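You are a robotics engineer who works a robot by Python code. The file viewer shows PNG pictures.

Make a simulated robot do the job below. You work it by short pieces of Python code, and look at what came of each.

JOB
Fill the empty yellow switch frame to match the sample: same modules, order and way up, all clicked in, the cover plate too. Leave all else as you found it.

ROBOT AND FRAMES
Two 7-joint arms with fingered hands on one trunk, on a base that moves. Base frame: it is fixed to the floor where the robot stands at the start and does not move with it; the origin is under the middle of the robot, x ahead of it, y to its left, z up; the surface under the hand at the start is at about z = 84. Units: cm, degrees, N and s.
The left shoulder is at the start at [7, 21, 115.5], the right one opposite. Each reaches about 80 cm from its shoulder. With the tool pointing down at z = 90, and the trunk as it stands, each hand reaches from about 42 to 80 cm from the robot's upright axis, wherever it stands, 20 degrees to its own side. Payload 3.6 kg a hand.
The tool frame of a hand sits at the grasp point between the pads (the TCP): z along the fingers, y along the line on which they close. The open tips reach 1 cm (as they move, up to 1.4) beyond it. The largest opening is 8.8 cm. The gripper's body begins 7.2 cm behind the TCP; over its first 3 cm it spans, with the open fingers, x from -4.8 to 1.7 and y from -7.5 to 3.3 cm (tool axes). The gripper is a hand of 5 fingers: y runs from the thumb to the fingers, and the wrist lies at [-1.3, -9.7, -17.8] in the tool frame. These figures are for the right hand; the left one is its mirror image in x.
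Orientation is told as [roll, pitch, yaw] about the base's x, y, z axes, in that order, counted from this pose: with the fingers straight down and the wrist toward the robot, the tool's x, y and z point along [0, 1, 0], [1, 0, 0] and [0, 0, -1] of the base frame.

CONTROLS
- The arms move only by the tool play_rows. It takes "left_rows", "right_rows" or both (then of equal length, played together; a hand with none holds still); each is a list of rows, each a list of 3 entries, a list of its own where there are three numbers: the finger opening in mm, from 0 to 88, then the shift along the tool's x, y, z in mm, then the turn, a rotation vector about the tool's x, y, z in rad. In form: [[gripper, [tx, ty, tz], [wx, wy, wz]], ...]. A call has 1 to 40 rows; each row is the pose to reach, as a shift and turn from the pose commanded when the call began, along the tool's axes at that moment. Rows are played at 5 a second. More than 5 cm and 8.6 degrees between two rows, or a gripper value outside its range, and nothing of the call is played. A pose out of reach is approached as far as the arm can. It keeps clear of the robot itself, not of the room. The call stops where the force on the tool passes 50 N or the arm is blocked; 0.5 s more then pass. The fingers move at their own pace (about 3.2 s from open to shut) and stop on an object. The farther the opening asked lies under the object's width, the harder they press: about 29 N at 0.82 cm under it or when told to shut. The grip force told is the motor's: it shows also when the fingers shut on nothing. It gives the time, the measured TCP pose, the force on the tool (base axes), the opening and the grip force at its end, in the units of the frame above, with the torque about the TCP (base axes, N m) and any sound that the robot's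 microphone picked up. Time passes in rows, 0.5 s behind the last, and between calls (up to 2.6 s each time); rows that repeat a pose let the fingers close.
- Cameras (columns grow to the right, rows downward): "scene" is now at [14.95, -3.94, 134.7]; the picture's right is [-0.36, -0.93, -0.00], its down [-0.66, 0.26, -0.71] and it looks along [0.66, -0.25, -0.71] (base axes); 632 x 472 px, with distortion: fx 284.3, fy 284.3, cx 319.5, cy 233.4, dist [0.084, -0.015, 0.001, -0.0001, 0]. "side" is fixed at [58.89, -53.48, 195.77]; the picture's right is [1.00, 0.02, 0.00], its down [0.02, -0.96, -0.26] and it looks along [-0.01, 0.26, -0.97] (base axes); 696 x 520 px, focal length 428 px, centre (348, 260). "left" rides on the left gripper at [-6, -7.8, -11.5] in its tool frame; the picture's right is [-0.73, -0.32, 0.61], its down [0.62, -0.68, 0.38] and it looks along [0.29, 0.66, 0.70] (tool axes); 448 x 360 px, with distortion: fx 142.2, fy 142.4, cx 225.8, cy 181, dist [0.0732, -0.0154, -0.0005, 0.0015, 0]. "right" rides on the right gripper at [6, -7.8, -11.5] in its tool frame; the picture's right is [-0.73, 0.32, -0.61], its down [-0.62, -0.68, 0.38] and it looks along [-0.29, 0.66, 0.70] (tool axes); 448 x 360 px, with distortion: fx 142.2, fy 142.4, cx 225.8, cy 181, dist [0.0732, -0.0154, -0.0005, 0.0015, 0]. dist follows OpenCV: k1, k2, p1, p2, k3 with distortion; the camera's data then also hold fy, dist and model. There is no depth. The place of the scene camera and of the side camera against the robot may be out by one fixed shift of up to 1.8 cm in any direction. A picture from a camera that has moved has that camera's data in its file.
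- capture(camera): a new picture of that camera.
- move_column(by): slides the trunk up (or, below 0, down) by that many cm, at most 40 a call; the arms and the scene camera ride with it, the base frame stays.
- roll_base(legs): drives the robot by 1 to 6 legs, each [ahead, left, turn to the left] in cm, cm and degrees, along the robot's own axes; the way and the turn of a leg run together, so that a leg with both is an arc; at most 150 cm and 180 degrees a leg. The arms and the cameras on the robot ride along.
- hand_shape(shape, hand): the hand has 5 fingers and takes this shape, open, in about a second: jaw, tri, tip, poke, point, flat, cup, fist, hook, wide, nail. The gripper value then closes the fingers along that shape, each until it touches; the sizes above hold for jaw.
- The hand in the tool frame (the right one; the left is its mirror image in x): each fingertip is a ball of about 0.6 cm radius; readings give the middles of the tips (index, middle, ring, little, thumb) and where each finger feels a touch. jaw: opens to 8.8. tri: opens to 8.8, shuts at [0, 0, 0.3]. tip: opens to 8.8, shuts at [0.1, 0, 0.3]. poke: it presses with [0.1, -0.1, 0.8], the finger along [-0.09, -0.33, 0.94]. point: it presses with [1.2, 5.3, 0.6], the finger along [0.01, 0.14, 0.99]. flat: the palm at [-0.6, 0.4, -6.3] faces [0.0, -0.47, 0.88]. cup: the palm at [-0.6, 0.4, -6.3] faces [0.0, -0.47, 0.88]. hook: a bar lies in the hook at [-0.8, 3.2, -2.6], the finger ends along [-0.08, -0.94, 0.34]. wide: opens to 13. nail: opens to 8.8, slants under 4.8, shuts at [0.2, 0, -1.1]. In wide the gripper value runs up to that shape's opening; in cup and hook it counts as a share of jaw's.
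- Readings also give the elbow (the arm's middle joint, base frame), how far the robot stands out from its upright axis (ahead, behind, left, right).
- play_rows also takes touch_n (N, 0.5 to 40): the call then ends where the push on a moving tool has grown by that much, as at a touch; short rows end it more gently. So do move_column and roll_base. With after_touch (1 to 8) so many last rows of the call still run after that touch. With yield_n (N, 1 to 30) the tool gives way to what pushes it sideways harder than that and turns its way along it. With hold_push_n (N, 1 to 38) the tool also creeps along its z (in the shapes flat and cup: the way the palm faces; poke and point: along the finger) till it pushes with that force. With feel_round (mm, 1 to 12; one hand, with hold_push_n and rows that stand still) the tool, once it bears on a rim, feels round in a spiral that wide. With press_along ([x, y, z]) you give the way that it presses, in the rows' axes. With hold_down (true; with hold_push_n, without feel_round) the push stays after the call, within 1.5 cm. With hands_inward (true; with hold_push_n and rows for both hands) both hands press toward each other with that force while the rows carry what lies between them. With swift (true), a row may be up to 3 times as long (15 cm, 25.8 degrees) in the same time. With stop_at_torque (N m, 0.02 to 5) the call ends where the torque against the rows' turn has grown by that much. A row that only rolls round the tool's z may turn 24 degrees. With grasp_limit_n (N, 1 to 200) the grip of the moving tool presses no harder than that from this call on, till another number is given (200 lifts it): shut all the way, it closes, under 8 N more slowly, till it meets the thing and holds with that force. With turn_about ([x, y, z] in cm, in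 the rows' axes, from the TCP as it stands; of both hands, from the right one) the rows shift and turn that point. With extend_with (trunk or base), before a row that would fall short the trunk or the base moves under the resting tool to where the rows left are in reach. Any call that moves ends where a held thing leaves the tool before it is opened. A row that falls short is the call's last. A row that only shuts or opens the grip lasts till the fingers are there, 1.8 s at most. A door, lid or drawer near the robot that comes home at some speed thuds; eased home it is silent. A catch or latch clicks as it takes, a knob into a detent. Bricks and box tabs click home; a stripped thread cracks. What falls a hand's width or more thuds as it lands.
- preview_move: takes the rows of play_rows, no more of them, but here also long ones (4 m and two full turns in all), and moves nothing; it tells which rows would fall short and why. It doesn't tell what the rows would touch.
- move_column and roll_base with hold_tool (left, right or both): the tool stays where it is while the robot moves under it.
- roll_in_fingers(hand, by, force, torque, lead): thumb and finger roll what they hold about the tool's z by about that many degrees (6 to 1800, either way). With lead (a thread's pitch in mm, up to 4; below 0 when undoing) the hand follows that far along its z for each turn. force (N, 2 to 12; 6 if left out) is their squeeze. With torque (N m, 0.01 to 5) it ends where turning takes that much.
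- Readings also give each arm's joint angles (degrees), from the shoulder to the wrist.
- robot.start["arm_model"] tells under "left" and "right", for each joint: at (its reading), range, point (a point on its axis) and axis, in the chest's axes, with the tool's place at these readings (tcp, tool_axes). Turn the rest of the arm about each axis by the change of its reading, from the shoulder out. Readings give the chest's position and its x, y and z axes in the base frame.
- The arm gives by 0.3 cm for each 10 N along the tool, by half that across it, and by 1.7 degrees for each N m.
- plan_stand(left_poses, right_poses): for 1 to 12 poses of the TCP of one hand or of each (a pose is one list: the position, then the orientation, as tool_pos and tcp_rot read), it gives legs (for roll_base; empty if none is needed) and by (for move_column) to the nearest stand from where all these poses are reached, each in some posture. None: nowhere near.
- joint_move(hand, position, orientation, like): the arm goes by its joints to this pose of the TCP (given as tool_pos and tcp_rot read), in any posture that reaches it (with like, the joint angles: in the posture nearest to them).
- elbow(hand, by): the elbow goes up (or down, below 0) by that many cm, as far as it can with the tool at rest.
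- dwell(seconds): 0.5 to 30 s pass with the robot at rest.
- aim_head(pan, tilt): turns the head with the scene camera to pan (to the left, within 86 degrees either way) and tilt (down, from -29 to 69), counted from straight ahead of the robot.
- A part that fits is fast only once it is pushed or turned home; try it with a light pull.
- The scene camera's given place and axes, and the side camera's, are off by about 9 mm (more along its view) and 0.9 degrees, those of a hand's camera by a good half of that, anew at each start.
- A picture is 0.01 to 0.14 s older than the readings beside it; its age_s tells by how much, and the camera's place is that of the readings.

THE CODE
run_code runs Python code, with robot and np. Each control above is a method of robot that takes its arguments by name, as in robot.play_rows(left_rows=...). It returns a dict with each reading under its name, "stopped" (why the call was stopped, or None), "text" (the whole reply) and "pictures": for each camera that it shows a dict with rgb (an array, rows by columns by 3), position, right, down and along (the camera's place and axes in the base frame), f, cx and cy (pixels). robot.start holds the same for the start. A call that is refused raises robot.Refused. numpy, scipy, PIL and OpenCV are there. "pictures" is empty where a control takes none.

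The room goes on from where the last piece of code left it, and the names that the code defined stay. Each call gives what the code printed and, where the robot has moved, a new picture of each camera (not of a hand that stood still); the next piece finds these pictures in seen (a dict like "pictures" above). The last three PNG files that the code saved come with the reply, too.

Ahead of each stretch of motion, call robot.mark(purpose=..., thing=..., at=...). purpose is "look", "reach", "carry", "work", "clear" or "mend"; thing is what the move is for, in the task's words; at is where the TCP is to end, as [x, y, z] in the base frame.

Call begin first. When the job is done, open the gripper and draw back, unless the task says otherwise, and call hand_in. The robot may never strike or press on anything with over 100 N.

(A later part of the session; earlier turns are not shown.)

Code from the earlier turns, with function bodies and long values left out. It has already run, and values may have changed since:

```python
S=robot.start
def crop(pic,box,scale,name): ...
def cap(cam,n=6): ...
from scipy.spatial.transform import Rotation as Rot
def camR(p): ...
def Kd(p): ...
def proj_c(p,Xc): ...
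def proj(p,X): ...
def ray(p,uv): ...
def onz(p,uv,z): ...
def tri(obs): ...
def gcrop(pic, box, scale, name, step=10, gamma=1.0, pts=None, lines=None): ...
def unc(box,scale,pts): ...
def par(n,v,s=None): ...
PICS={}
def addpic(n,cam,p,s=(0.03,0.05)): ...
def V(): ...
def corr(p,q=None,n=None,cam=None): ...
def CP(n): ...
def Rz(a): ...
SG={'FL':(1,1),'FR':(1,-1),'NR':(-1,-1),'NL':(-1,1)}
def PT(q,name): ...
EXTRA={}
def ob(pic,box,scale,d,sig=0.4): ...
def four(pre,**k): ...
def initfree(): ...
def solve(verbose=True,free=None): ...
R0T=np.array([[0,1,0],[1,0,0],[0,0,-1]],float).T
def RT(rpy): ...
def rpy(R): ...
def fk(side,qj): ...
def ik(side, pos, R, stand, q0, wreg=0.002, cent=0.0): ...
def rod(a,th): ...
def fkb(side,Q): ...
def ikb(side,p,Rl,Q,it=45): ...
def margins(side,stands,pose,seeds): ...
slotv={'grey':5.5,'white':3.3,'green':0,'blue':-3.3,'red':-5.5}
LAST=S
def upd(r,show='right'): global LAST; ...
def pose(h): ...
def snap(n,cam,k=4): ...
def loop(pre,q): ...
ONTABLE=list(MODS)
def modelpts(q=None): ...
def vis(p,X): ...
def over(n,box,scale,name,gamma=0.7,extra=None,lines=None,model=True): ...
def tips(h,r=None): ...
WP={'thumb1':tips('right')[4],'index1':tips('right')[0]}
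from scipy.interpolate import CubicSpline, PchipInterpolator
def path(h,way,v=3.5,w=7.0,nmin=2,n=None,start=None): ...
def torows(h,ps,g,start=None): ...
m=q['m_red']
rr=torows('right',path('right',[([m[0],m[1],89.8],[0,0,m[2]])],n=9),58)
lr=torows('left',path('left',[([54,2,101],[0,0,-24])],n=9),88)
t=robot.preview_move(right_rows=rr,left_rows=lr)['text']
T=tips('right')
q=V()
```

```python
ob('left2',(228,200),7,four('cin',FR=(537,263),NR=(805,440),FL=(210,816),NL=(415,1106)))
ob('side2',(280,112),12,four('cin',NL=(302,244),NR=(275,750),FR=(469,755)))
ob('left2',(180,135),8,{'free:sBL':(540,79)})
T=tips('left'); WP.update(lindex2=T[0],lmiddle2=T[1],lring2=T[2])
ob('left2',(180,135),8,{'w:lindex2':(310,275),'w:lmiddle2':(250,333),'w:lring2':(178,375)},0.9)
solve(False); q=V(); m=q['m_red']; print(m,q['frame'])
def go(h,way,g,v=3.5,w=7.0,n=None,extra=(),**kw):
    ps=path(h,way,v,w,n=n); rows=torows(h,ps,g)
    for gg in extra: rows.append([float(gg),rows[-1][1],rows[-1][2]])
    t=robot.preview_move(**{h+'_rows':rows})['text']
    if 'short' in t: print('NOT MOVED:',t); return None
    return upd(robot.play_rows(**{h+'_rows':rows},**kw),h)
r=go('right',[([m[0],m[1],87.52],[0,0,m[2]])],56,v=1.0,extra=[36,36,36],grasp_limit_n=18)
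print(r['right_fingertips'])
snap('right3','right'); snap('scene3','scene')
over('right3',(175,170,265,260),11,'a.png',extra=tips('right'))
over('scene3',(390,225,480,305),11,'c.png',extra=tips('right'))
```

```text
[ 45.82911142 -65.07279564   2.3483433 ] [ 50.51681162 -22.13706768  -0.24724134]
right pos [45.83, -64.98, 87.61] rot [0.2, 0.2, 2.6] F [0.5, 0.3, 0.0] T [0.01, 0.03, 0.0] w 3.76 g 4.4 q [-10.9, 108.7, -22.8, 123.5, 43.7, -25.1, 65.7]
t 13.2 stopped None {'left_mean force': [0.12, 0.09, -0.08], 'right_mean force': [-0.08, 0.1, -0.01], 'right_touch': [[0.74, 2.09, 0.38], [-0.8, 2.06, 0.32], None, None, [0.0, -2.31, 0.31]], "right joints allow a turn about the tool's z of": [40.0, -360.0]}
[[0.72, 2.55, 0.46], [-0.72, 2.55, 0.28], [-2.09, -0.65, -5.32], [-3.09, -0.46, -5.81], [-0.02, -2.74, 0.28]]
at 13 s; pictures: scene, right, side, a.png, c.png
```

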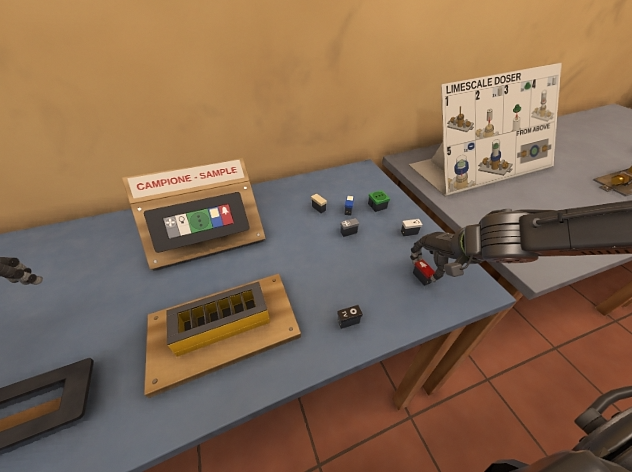

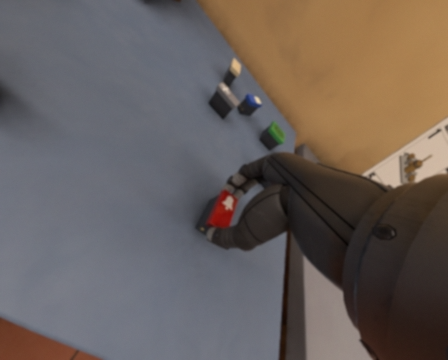

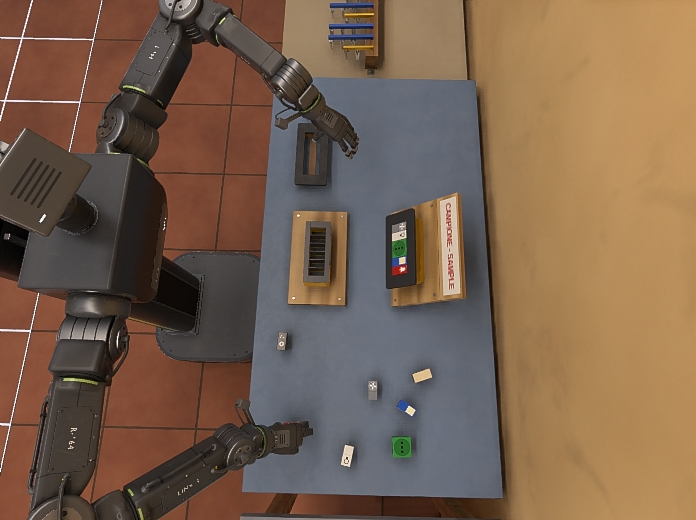

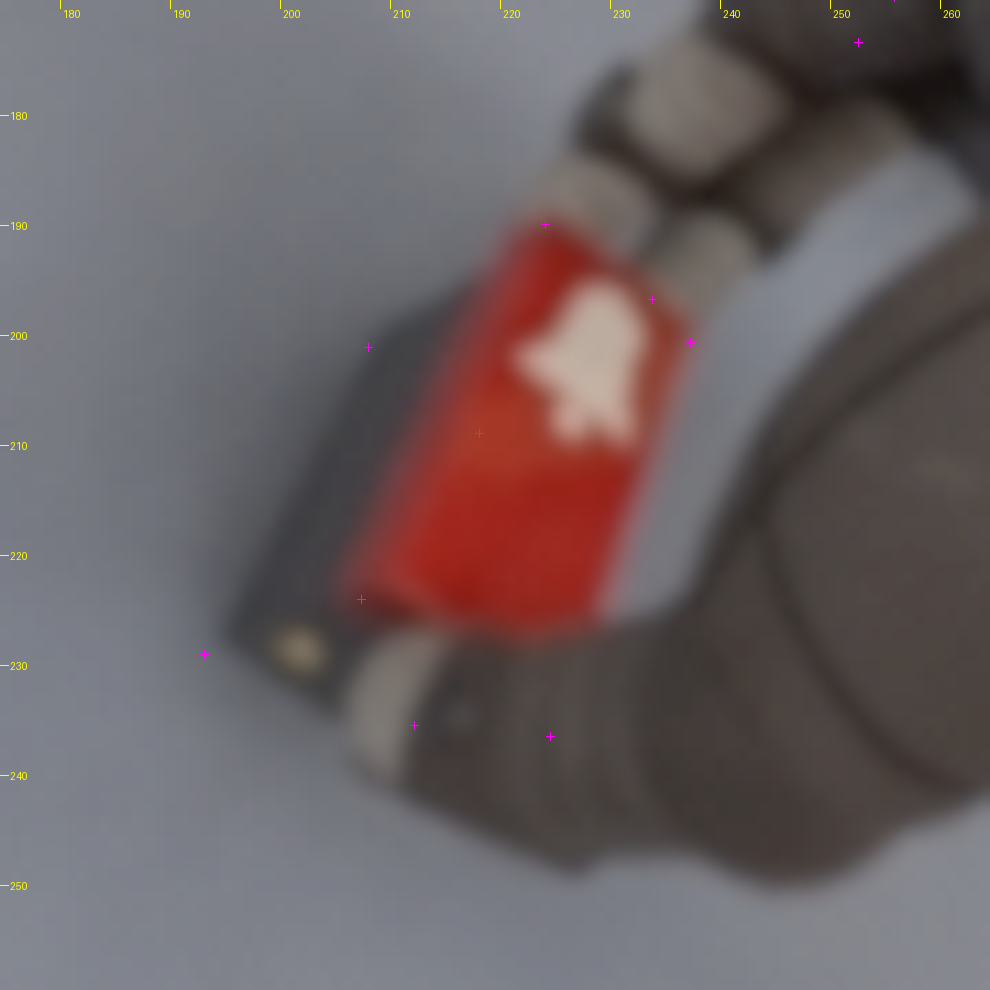

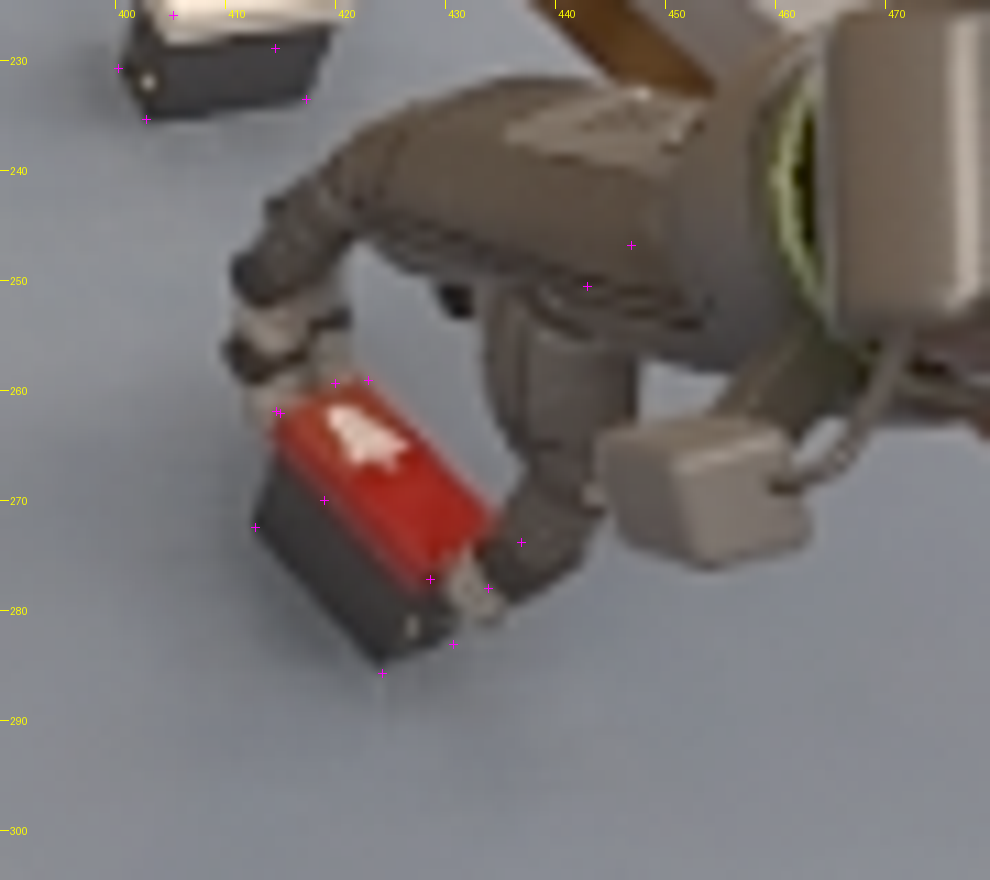

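```python
Z=[0,0,0]
r=upd(robot.play_rows(right_rows=[[0,Z,Z]],grasp_limit_n=18)); print(r['right_fingertips'])
snap('right4','right')
over('right4',(175,170,265,260),11,'a.png',extra=tips('right'))
```

```text
right pos [45.83, -64.98, 87.61] rot [0.2, 0.2, 2.6] F [0.4, 0.4, -0.9] T [-0.01, 0.01, 0.05] w 3.55 g 17.8 q [-10.9, 108.7, -22.8, 123.5, 43.8, -25.1, 65.7]
t 14.0 stopped None {'left_mean force': [-0.27, -0.03, -0.12], 'right_mean force': [0.17, 0.25, 0.1], 'right_touch': [[0.8, 2.11, 0.39], [-0.68, 2.16, 0.36], None, None, [-0.01, -2.12, 0.29]], "right joints allow a turn about the tool's z of": [40.0, -360.0]}
[[0.79, 2.4, 0.41], [-0.69, 2.51, 0.29], [-2.02, -0.42, -5.43], [-3.08, -0.4, -5.88], [0.0, -2.63, 0.25]]
at 14 s; pictures: scene, side, a.png
```

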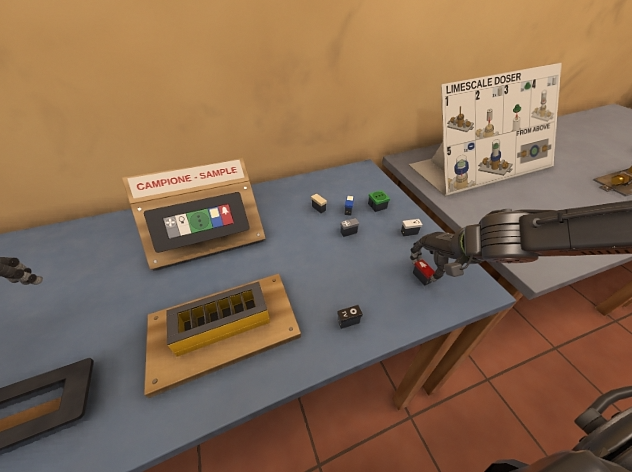

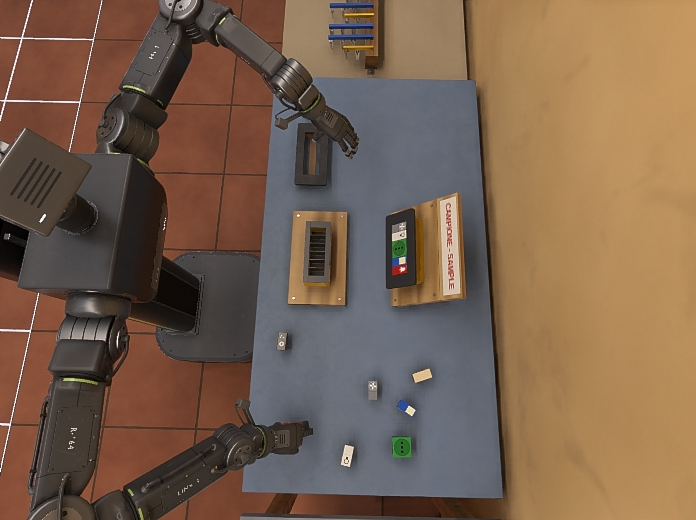

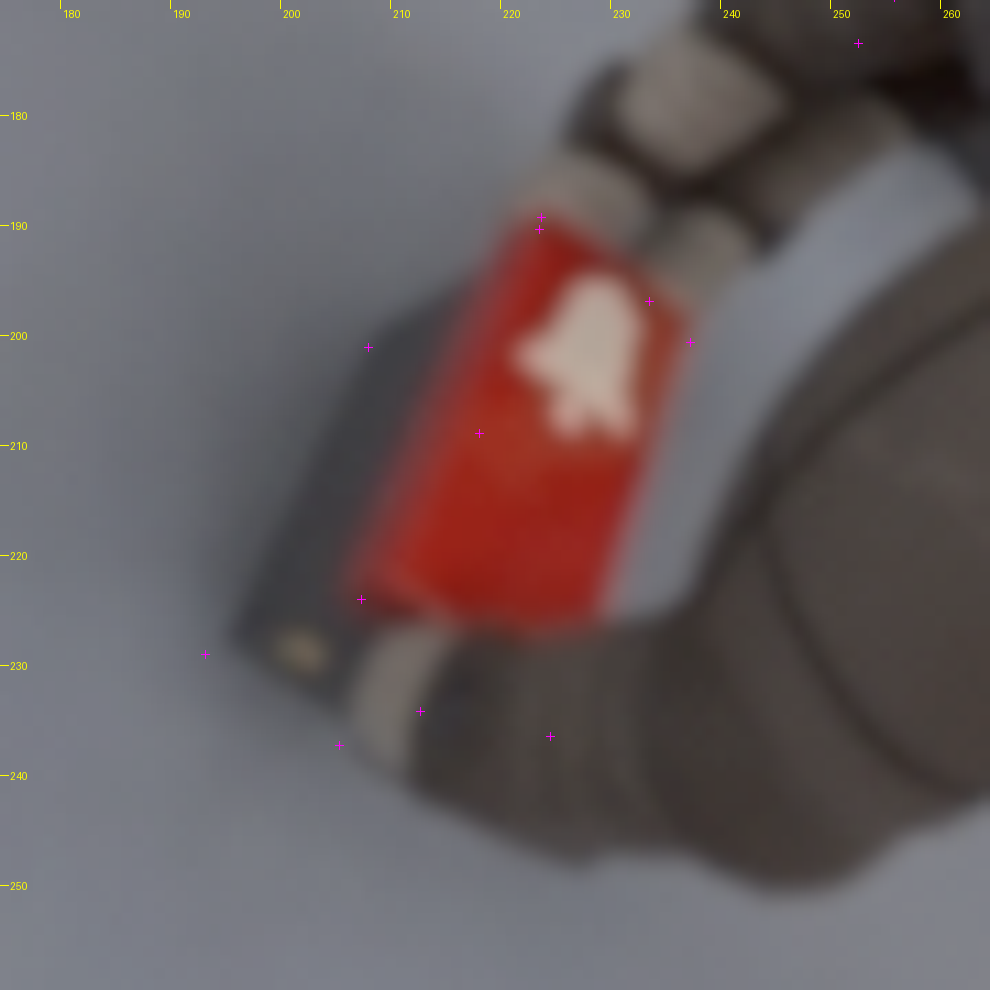

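```python
def slot(k,z):
    f=V()['frame']; return np.array([f[0],f[1],z])+Rz(f[2])@[0,slotv[k],0]
fy=V()['frame'][2]; p0,_=pose('right'); tg=slot('red',94.6)
robot.mark(purpose='carry',thing='red bell module',at=slot('red',91.4).tolist())
r=go('right',[(p0+[0,0.3,4],[0,0,2.4]),([47,-56,96],[0,0,2]),(tg+[0,-4,1.8],[0,0,fy]),(tg,[0,0,fy])],0)
ONTABLE.remove('red')
def heldbox(k,hp=np.zeros(6),r=None):
    # module pose in the tool: hp = offset (fwd, left, up) and rotation (deg) about the TCP
    r=r or LAST; p=np.array(r['right_tool_pos']); Rm=RT(r['right_tcp_rot'])@R0T.T
    Rh=Rm@Rot.from_euler('xyz',hp[3:],degrees=True).as_matrix(); o=p+Rm@hp[:3]; q=V(); e=1.1 if k=='green' else 0
    top=np.array([[s[0]*q['face'][0],s[1]*(q['face'][1]+e),0] for s in SG.values()]); bot=np.array([[s[0]*q['body'][0],s[1]*(q['body'][1]+e),-3.57] for s in SG.values()])
    return o+top@Rh.T,o+bot@Rh.T
def around(n,X,half):
    u,v=proj(CP(n),X)[0]; H,W=PICS[n]['rgb'].shape[:2]; u=int(np.clip(u,half,W-half)); v=int(np.clip(v,half,H-half)); return (u-half,v-half,u+half,v+half)
if r:
    snap('right5','right'); snap('scene5','scene'); snap('left5','left')
    E=np.vstack(heldbox('red'))
    over('right5',(70,90,270,280),6,'a.png',extra=E)
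    over('scene5',(200,255,290,345),12,'b.png',extra=E)
    over('left5',(358,0,448,90),12,'c.png',extra=E)
```

```text
right pos [50.38, -27.72, 94.54] rot [-0.2, 0.2, -0.2] F [0.8, -0.1, 0.2] T [-0.01, 0.01, -0.05] w 3.45 g 18.0 q [112.7, 19.8, -119.1, 120.6, 59.5, -69.6, 110.0]
t 20.3 stopped None {'right_touch': [[0.84, 2.11, 0.33], [-0.68, 2.21, 0.22], None, None, [-0.01, -2.32, 0.29]], "right joints allow a turn about the tool's z of": [90.0, -60.0]}
at 20 s; pictures: scene, right, side, a.png, b.png, c.png
```

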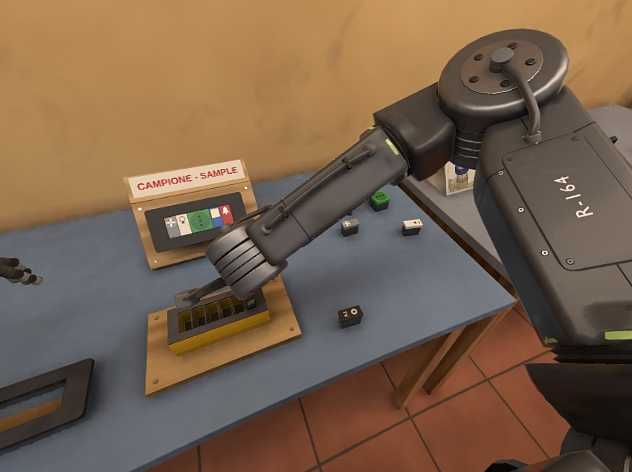

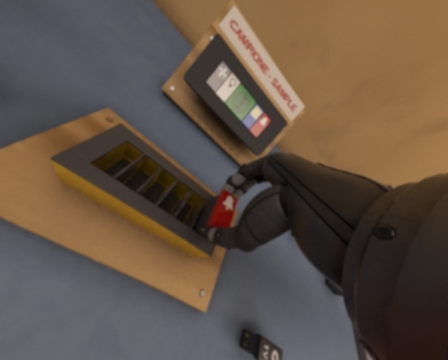

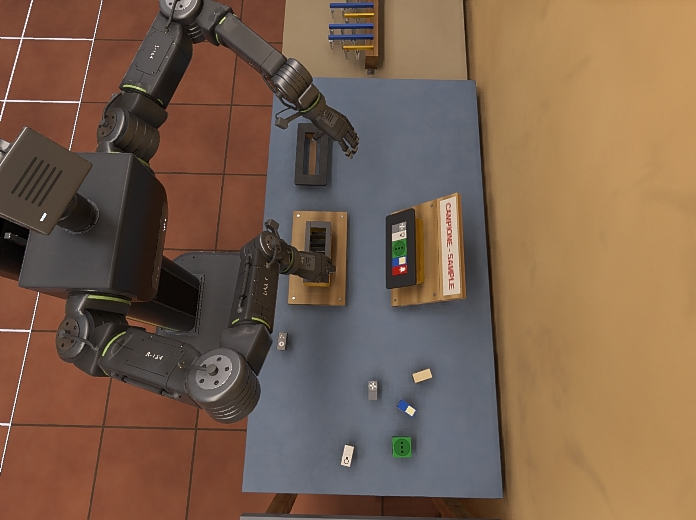

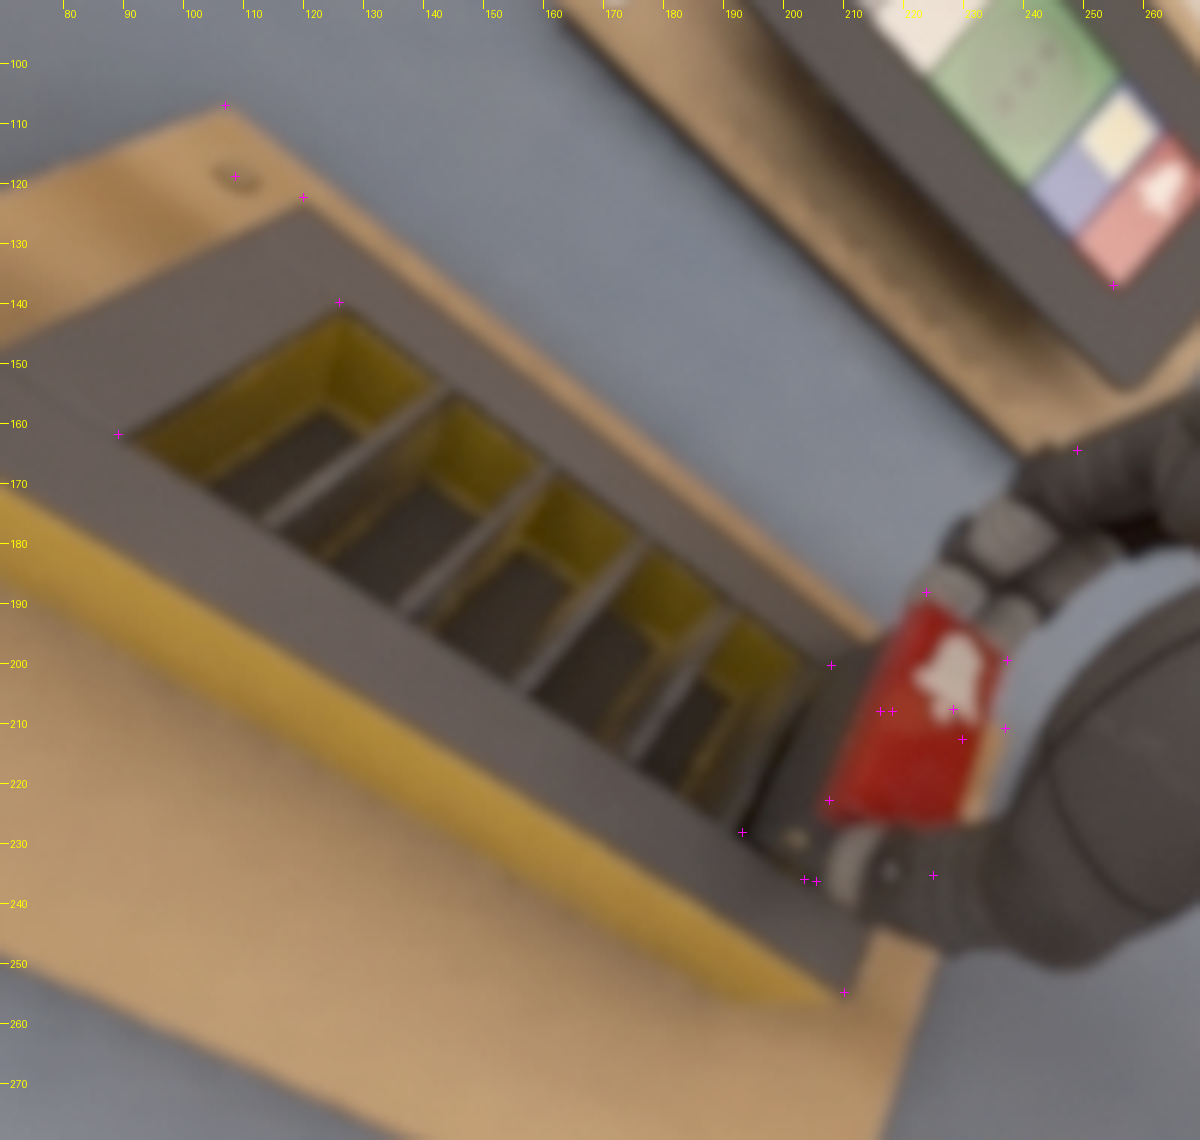

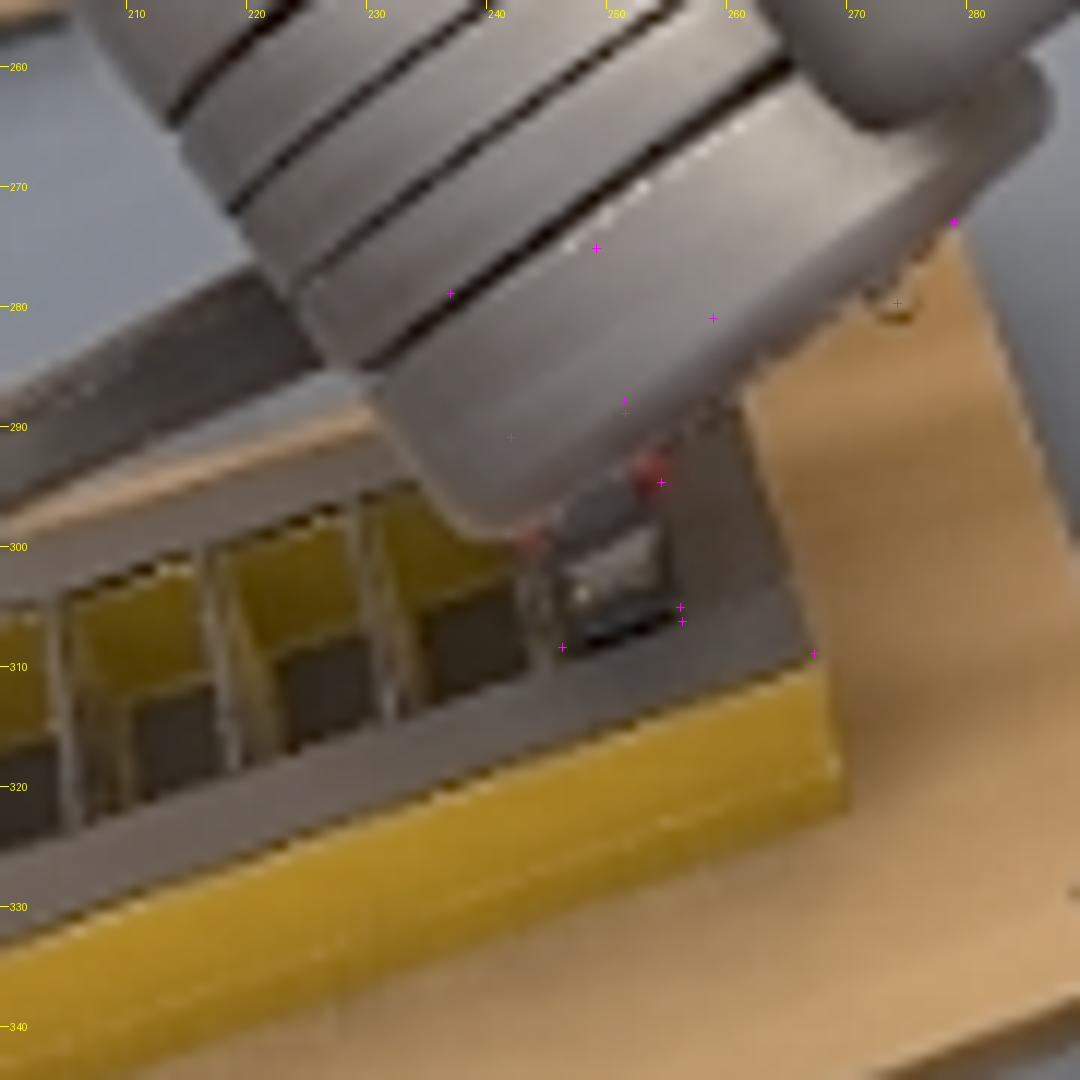

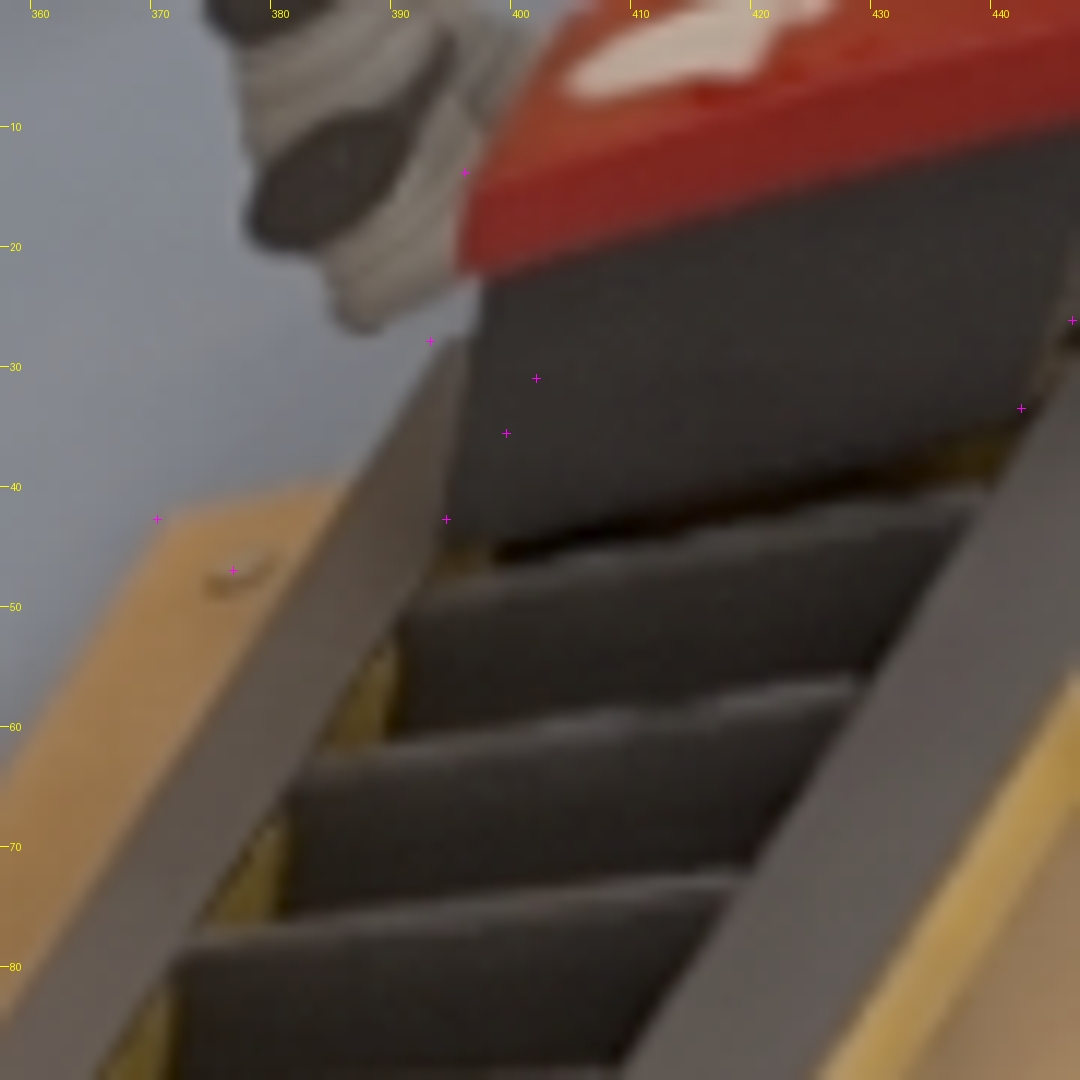

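```python
par('pitch',2.2,0.03); par('ft',0.8,0.08)
def divpt(q,t):
    f=q['frame']; return np.array([f[0],f[1],q['ftop'][0]])+Rz(f[2])@[q['fin'][0]*(1 if t[2]=='F' else -1),(3-int(t[1]))*q['pitch'][0],0]
EXTRA['div']=divpt
def heldpt(q,t):
    h=q['h_'+t[1]]; s=SG[t[3]]; d=q['body' if t[2]=='bot' else 'face'].copy()
    if t[1].startswith('green'): d[1]+=1.1
    z={'top':q['mh'][0],'mid':q['mh'][0]-q['ft'][0],'bot':0}[t[2]]
    return h[:3]+Rot.from_euler('xyz',h[3:],degrees=True).as_matrix()@[s[0]*d[0],s[1]*d[1],z]
EXTRA['h']=heldpt
def newheld(n):
    p,R=pose('right'); par('h_'+n,np.r_[p+R@[0,0,3.6],LAST['right_tcp_rot']],[0.25,0.25,0.15,2,2,2])
def report(n,k):
    q=V(); h=q['h_'+n]; s=slot(k,q['ftop'][0]); top=h[:3]+Rot.from_euler('xyz',h[3:],degrees=True).as_matrix()@[0,0,q['mh'][0]]
    print('bottom - slot',np.round(h[:3]-s,2),'top - slot',np.round(top-s,2),'rot',np.round(h[3:]-[0,0,q['frame'][2]],2),'top-tcp',np.round(top-pose('right')[0],2))
newheld('red')
ob('right5',(70,90),6,{**four('fin',FL=(341,303),NL=(121,438)),**four('fout',FL=(302,201),NR=(846,996)),'board:FL':(227,104),'screw:FL':(236,177),
 'div:1:F':(447,383),'div:1:N':(263,524),'div:2:F':(551,461),'div:2:N':(399,610),'div:3:F':(641,536),'div:3:N':(521,687),'div:4:F':(724,603),'div:4:N':(631,762),'div:5:N':(733,823),'free:mBR':(1118,291),
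 'h:red:top:FL':(925,593),'h:red:top:FR':(1010,655),'h:red:bot:NL':(750,832)},0.5)
ob('left5',(358,0),12,{'h:red:top:FL':(467,193),'h:red:mid:FL':(456,277),'h:red:bot:FL':(441,547),'h:red:bot:NL':(1023,422),'screw:FR':(239,575),'board:FR':(165,522),'div:5:F':(408,605),'div:5:N':(985,490),'div:4:F':(298,775),'div:4:N':(868,680),'div:3:F':(180,950),'div:3:N':(747,875)},0.4)
ob('scene5',(200,255),12,{'fout:NR':(817,657),'h:red:bot:NL':(563,642),'h:red:bot:NR':(675,603),'fin:NR':(682,620),'div:5:N':(548,670),'div:4:N':(392,718),'div:3:N':(234,770),'div:2:N':(72,830),'div:4:F':(355,503),'div:3:F':(205,548),'div:2:F':(55,597)},0.4)
solve(); report('red','red')
```

```text
cam_scene [-0.87 -0.93 -2.06  0.23  0.99  0.47] +- [0.12 0.1  0.08 0.1  0.1  0.07]
cam_side [ 0.16 -0.34 -0.51  0.06  0.11  0.15] +- [0.53 0.4  0.14 0.2  0.27 0.11]
cam_left [-0.06  0.51  0.23 -0.47  0.47  0.44] +- [0.07 0.07 0.09 0.09 0.12 0.08]
cam_right [ 0.1  -0.1   0.02  0.29 -0.01  0.09] +- [0.06 0.06 0.07 0.12 0.12 0.09]
table [84.02] +- [0.03]
frame [ 50.51 -22.14  -0.21] +- [0.06 0.05 0.08]
ftop [90.46] +- [0.05]
fout [3.29 8.17] +- [0.01 0.02]
fin [2.01 6.46] +- [0.01 0.01]
board [ 7.49 12.98] +- [0.02 0.02]
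bz [85.55] +- [0.05]
screw [ 6.02 11.51  0.1 ] +- [0.02 0.02 0.03]
cover [47.63  7.9  -0.23] +- [0.09 0.07 0.15]
cz [86.92] +- [0.11]
cin [2.27 6.65] +- [0.02 0.03]
face [2.22 1.08] +- [0.01 0.01]
mh [3.59] +- [0.05]
body [1.98 0.88] +- [0.02 0.02]
m_grey [ 65.13 -56.28  90.07] +- [0.07 0.06 0.85]
dh_grey [-0.] +- [0.08]
m_white [  59.27  -71.03 -101.98] +- [0.07 0.07 0.86]
dh_white [0.03] +- [0.09]
m_green [ 72.05 -68.93  91.23] +- [0.08 0.07 0.73]
dh_green [-0.] +- [0.09]
m_blue [ 73.35 -60.26 -33.56] +- [0.08 0.07 0.93]
dh_blue [0.05] +- [0.1]
m_red [ 45.83 -65.06   2.37] +- [0.05 0.05 0.48]
dh_red [-0.03] +- [0.07]
m_beige [ 77.28 -52.62  18.43] +- [0.08 0.06 0.61]
dh_beige [0.06] +- [0.07]
m_tv [ 42.41 -44.94 -93.49] +- [0.06 0.06 0.69]
dh_tv [-0.14] +- [0.08]
pitch [2.22] +- [0.01]
ft [0.76] +- [0.05]
h_red [ 50.45 -27.68  90.89   0.69  -0.23   2.3 ] +- [0.06 0.06 0.06 1.14 0.61 0.9 ]
scene0 rms 0.21; side0 rms 0.18; right0 rms 0.41; left0 rms 0.21; scene1 rms 0.21; right1 rms 0.33; right2 rms 0.21; scene2 rms 0.19; left2 rms 0.25; side2 rms 0.06; right5 rms 0.54; left5 rms 0.36; scene5 rms 0.25; [('right0', 'fin:FL', [-1.1, -0.0]), ('right0', 'bot:red:NL', [-0.3, -1.4]), ('right0', 'top:red:FR', [-0.2, 1.1]), ('right1', 'w:thumb1', [1.4, -0.6]), ('right5', 'div:3:F', [1.2, -0.4]), ('right5', 'div:4:F', [1.8, -0.6]), ('right5', 'div:5:N', [-1.3, 0.5])]
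bottom - slot [-0.03 -0.03  0.43] top - slot [-0.04 -0.08  4.02] rot [ 0.69 -0.23  2.51] top-tcp [ 0.06 -0.   -0.06]
at 20 s; pictures: none, as the robot has not moved
```

```python
def rel(h,steps,**kw):
    """steps: list of (gripper, shift in base axes cm, turn about base axes deg), all from the call's start"""
    p0,R0=pose(h)
    rows=[[float(g),(10*R0.T@np.array(d,float)).tolist(),(R0.T@np.radians(np.array(w,float))).tolist()] for g,d,w in steps]
    return upd(robot.play_rows(**{h+'_rows':rows},**kw),h)
W=[-0.3,0,-2.0]
r=rel('right',[(0,[0.03,0.04,-0.1],W)]+[(0,[0.03,0.04,-z],W) for z in [0.25,0.45,0.7,1.0,1.4,1.8,2.2,2.5,2.8,3.0,3.15]],touch_n=5)
snap('right6','right'); snap('left6','left')
over('right6',(150,150,270,280),8,'a.png',model=False)
over('left6',(358,0,448,90),12,'c.png',model=False)
```

```text
right pos [50.35, -27.68, 92.92] rot [-0.7, 0.7, -2.3] F [-2.6, 0.9, -3.9] T [0.02, 0.05, 0.05] w 3.43 g 17.4 q [110.4, 18.4, -119.7, 119.2, 58.5, -71.1, 112.2]
t 22.4 stopped stopped in row 8 (right hand): the force on the tool changed by as much as was asked; the commanded pose now lies on the row's line, as far along as the tool got {'right_touch': [[0.6, 2.05, 0.24], [-0.65, 2.05, 0.34], None, None, [0.11, -2.28, 0.28]], "right joints allow a turn about the tool's z of": [90.0, -60.0], 'stopped in row 8 (right hand)': "the force on the tool changed by as much as was asked; the commanded pose now lies on the row's line, as far along as the tool got"}
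at 22 s; pictures: scene, right, side, a.png, c.png
```

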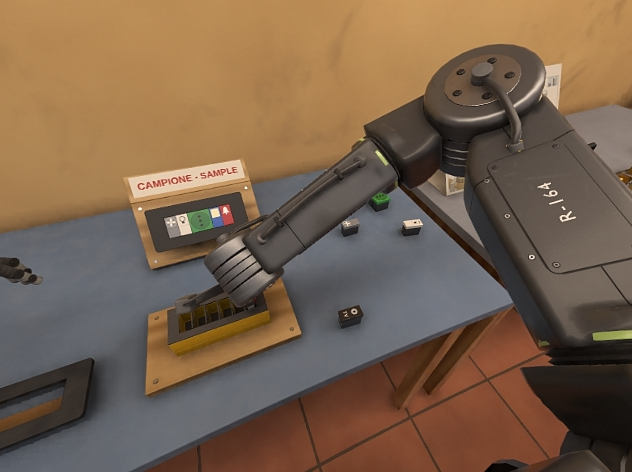

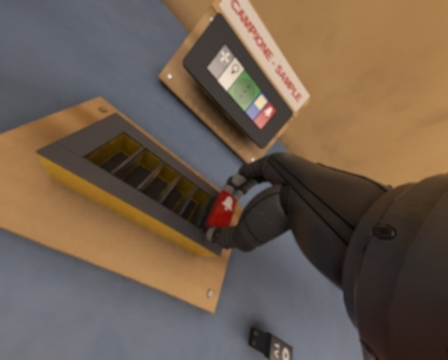

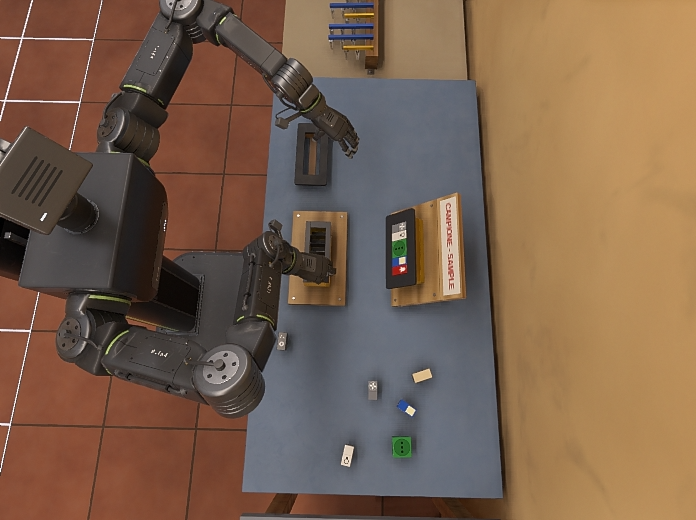

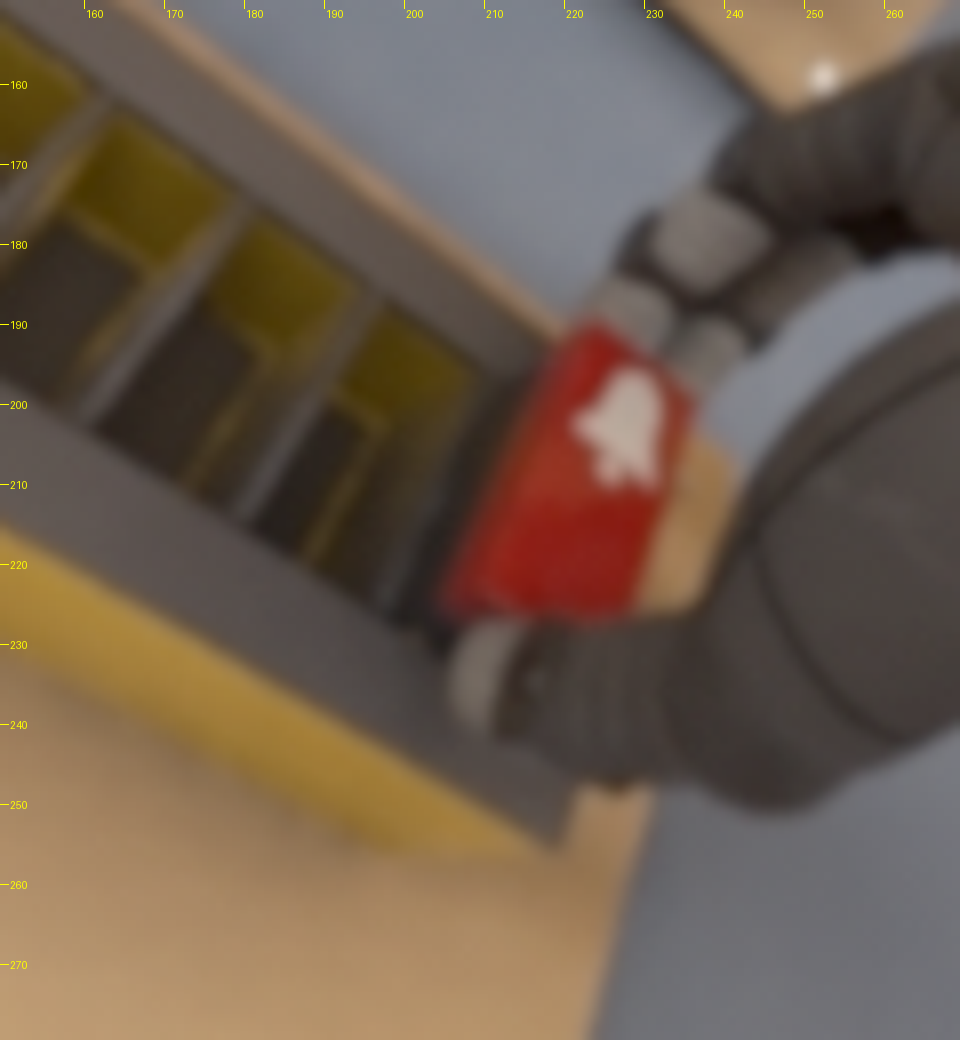

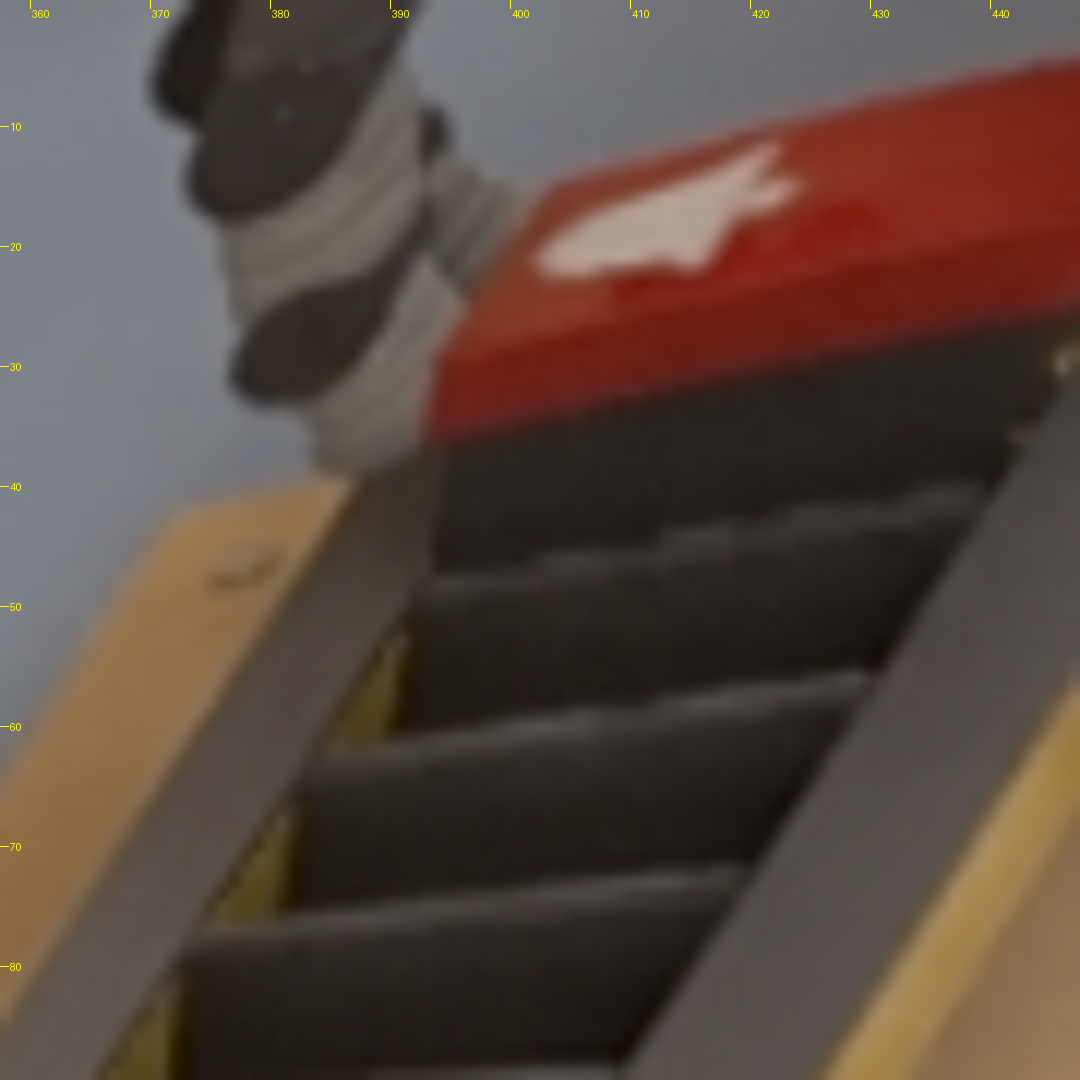

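```python
def upd(r,show='right'):
    global LAST
    LAST=r
    for h in ([show] if isinstance(show,str) else show):
        print(h,'pos',r[h+'_tool_pos'],'rot',r[h+'_tcp_rot'],'F',r[h+'_ft_force'],'T',r[h+'_torque'],'w',r[h+'_width'],'g',r[h+'_grasp_force'],'q',r[h+'_joint angles'])
    print('t',r['time'],[l for l in r['text'].split('\n') if l.split(':')[0] not in S and 'joints allow' not in l])
    return r
robot.mark(purpose='work',thing='red bell module',at=slot('red',91.3).tolist())
W=[0.3,-0.4,0]
r=rel('right',[(0,[-0.05,0.02,-z],W) for z in [0.2,0.5,0.8,1.05,1.3,1.5,1.7,1.85,2.0]],touch_n=18)
snap('left7','left')
over('left7',(358,0,448,90),12,'c.png',model=False)
```

```text
right pos [50.55, -27.61, 91.74] rot [-0.2, -0.3, -2.4] F [-1.7, -2.2, 16.3] T [-0.01, 0.11, 0.04] w 3.44 g 18.3 q [108.3, 18.1, -120.5, 119.0, 55.0, -71.1, 114.0]
t 24.6 ['right_touch: [[0.71, 2.03, 0.44], [-0.64, 2.11, 0.35], -, -, [0.1, -2.46, 0.4]]']
at 25 s; pictures: scene, right, side, c.png
```

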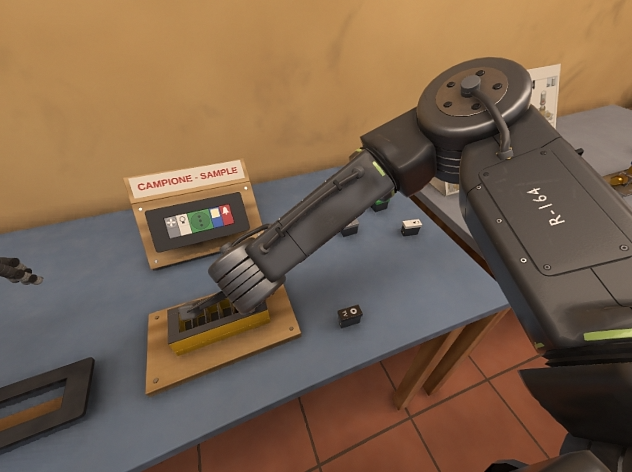

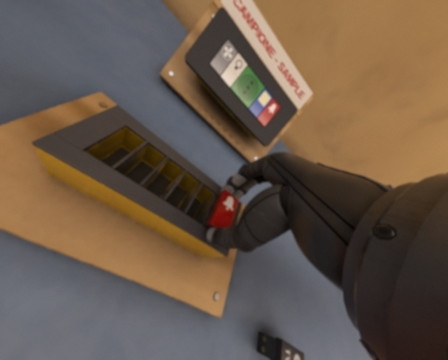

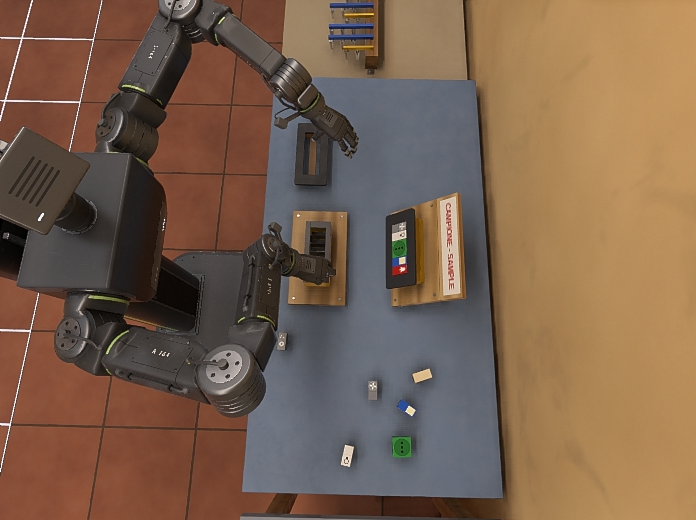

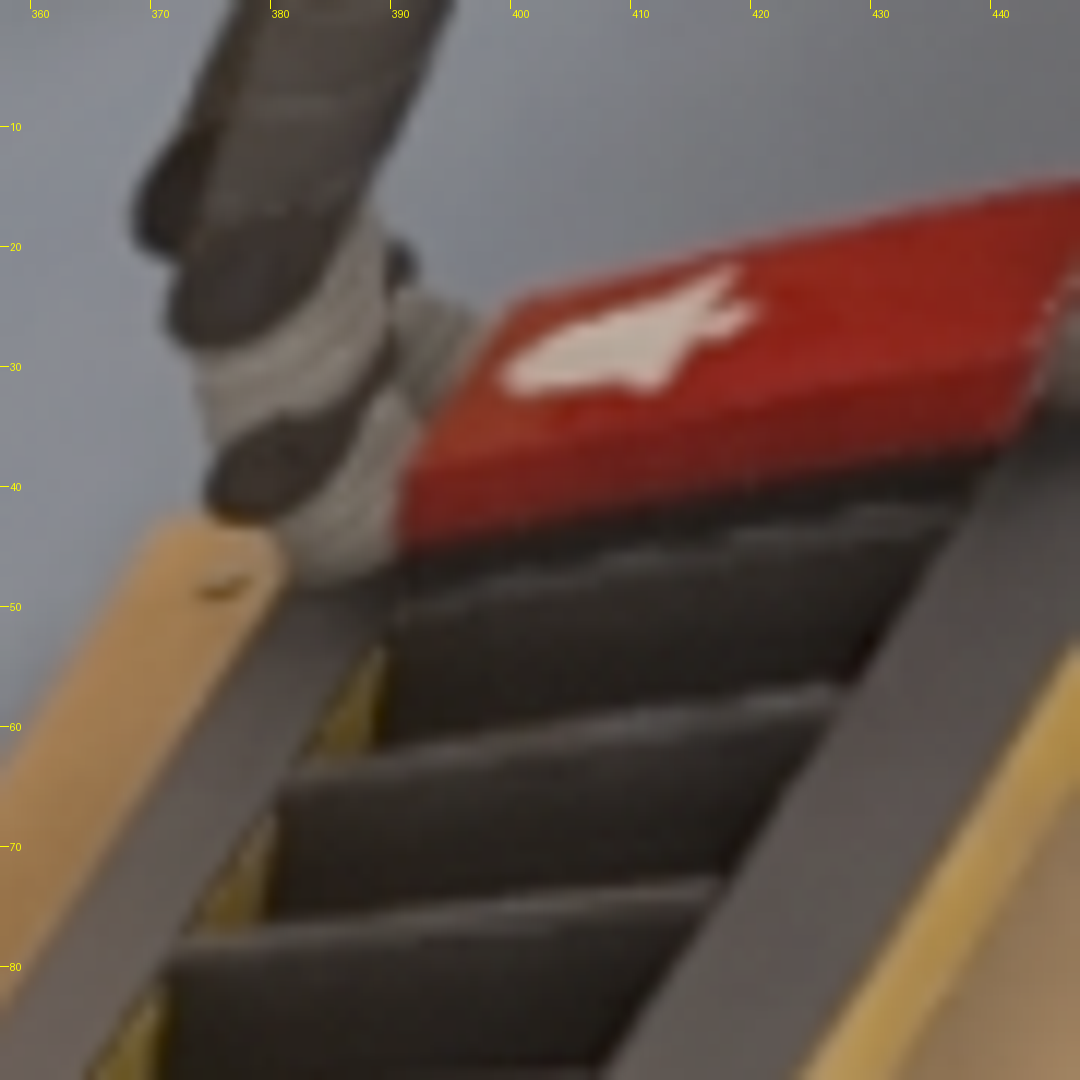

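```python
r=rel('right',[(0,[-0.03,-0.03,-z],Z) for z in [0.0,0.12,0.25,0.38,0.5]],grasp_limit_n=28)
snap('left8','left')
over('left8',(358,0,448,90),12,'c.png',model=False)
```

```text
right pos [50.58, -27.6, 91.7] rot [0.0, -0.4, -2.5] F [-2.9, -2.4, 28.0] T [0.06, 0.29, -0.1] w 3.23 g 28.0 q [108.0, 18.2, -120.4, 118.7, 54.9, -71.0, 113.9]
t 25.9 ['right_touch: [[0.76, 2.13, 0.46], [-0.72, 2.0, 0.22], -, -, [0.14, -2.6, 0.48]]']
at 26 s; pictures: scene, side, c.png
```

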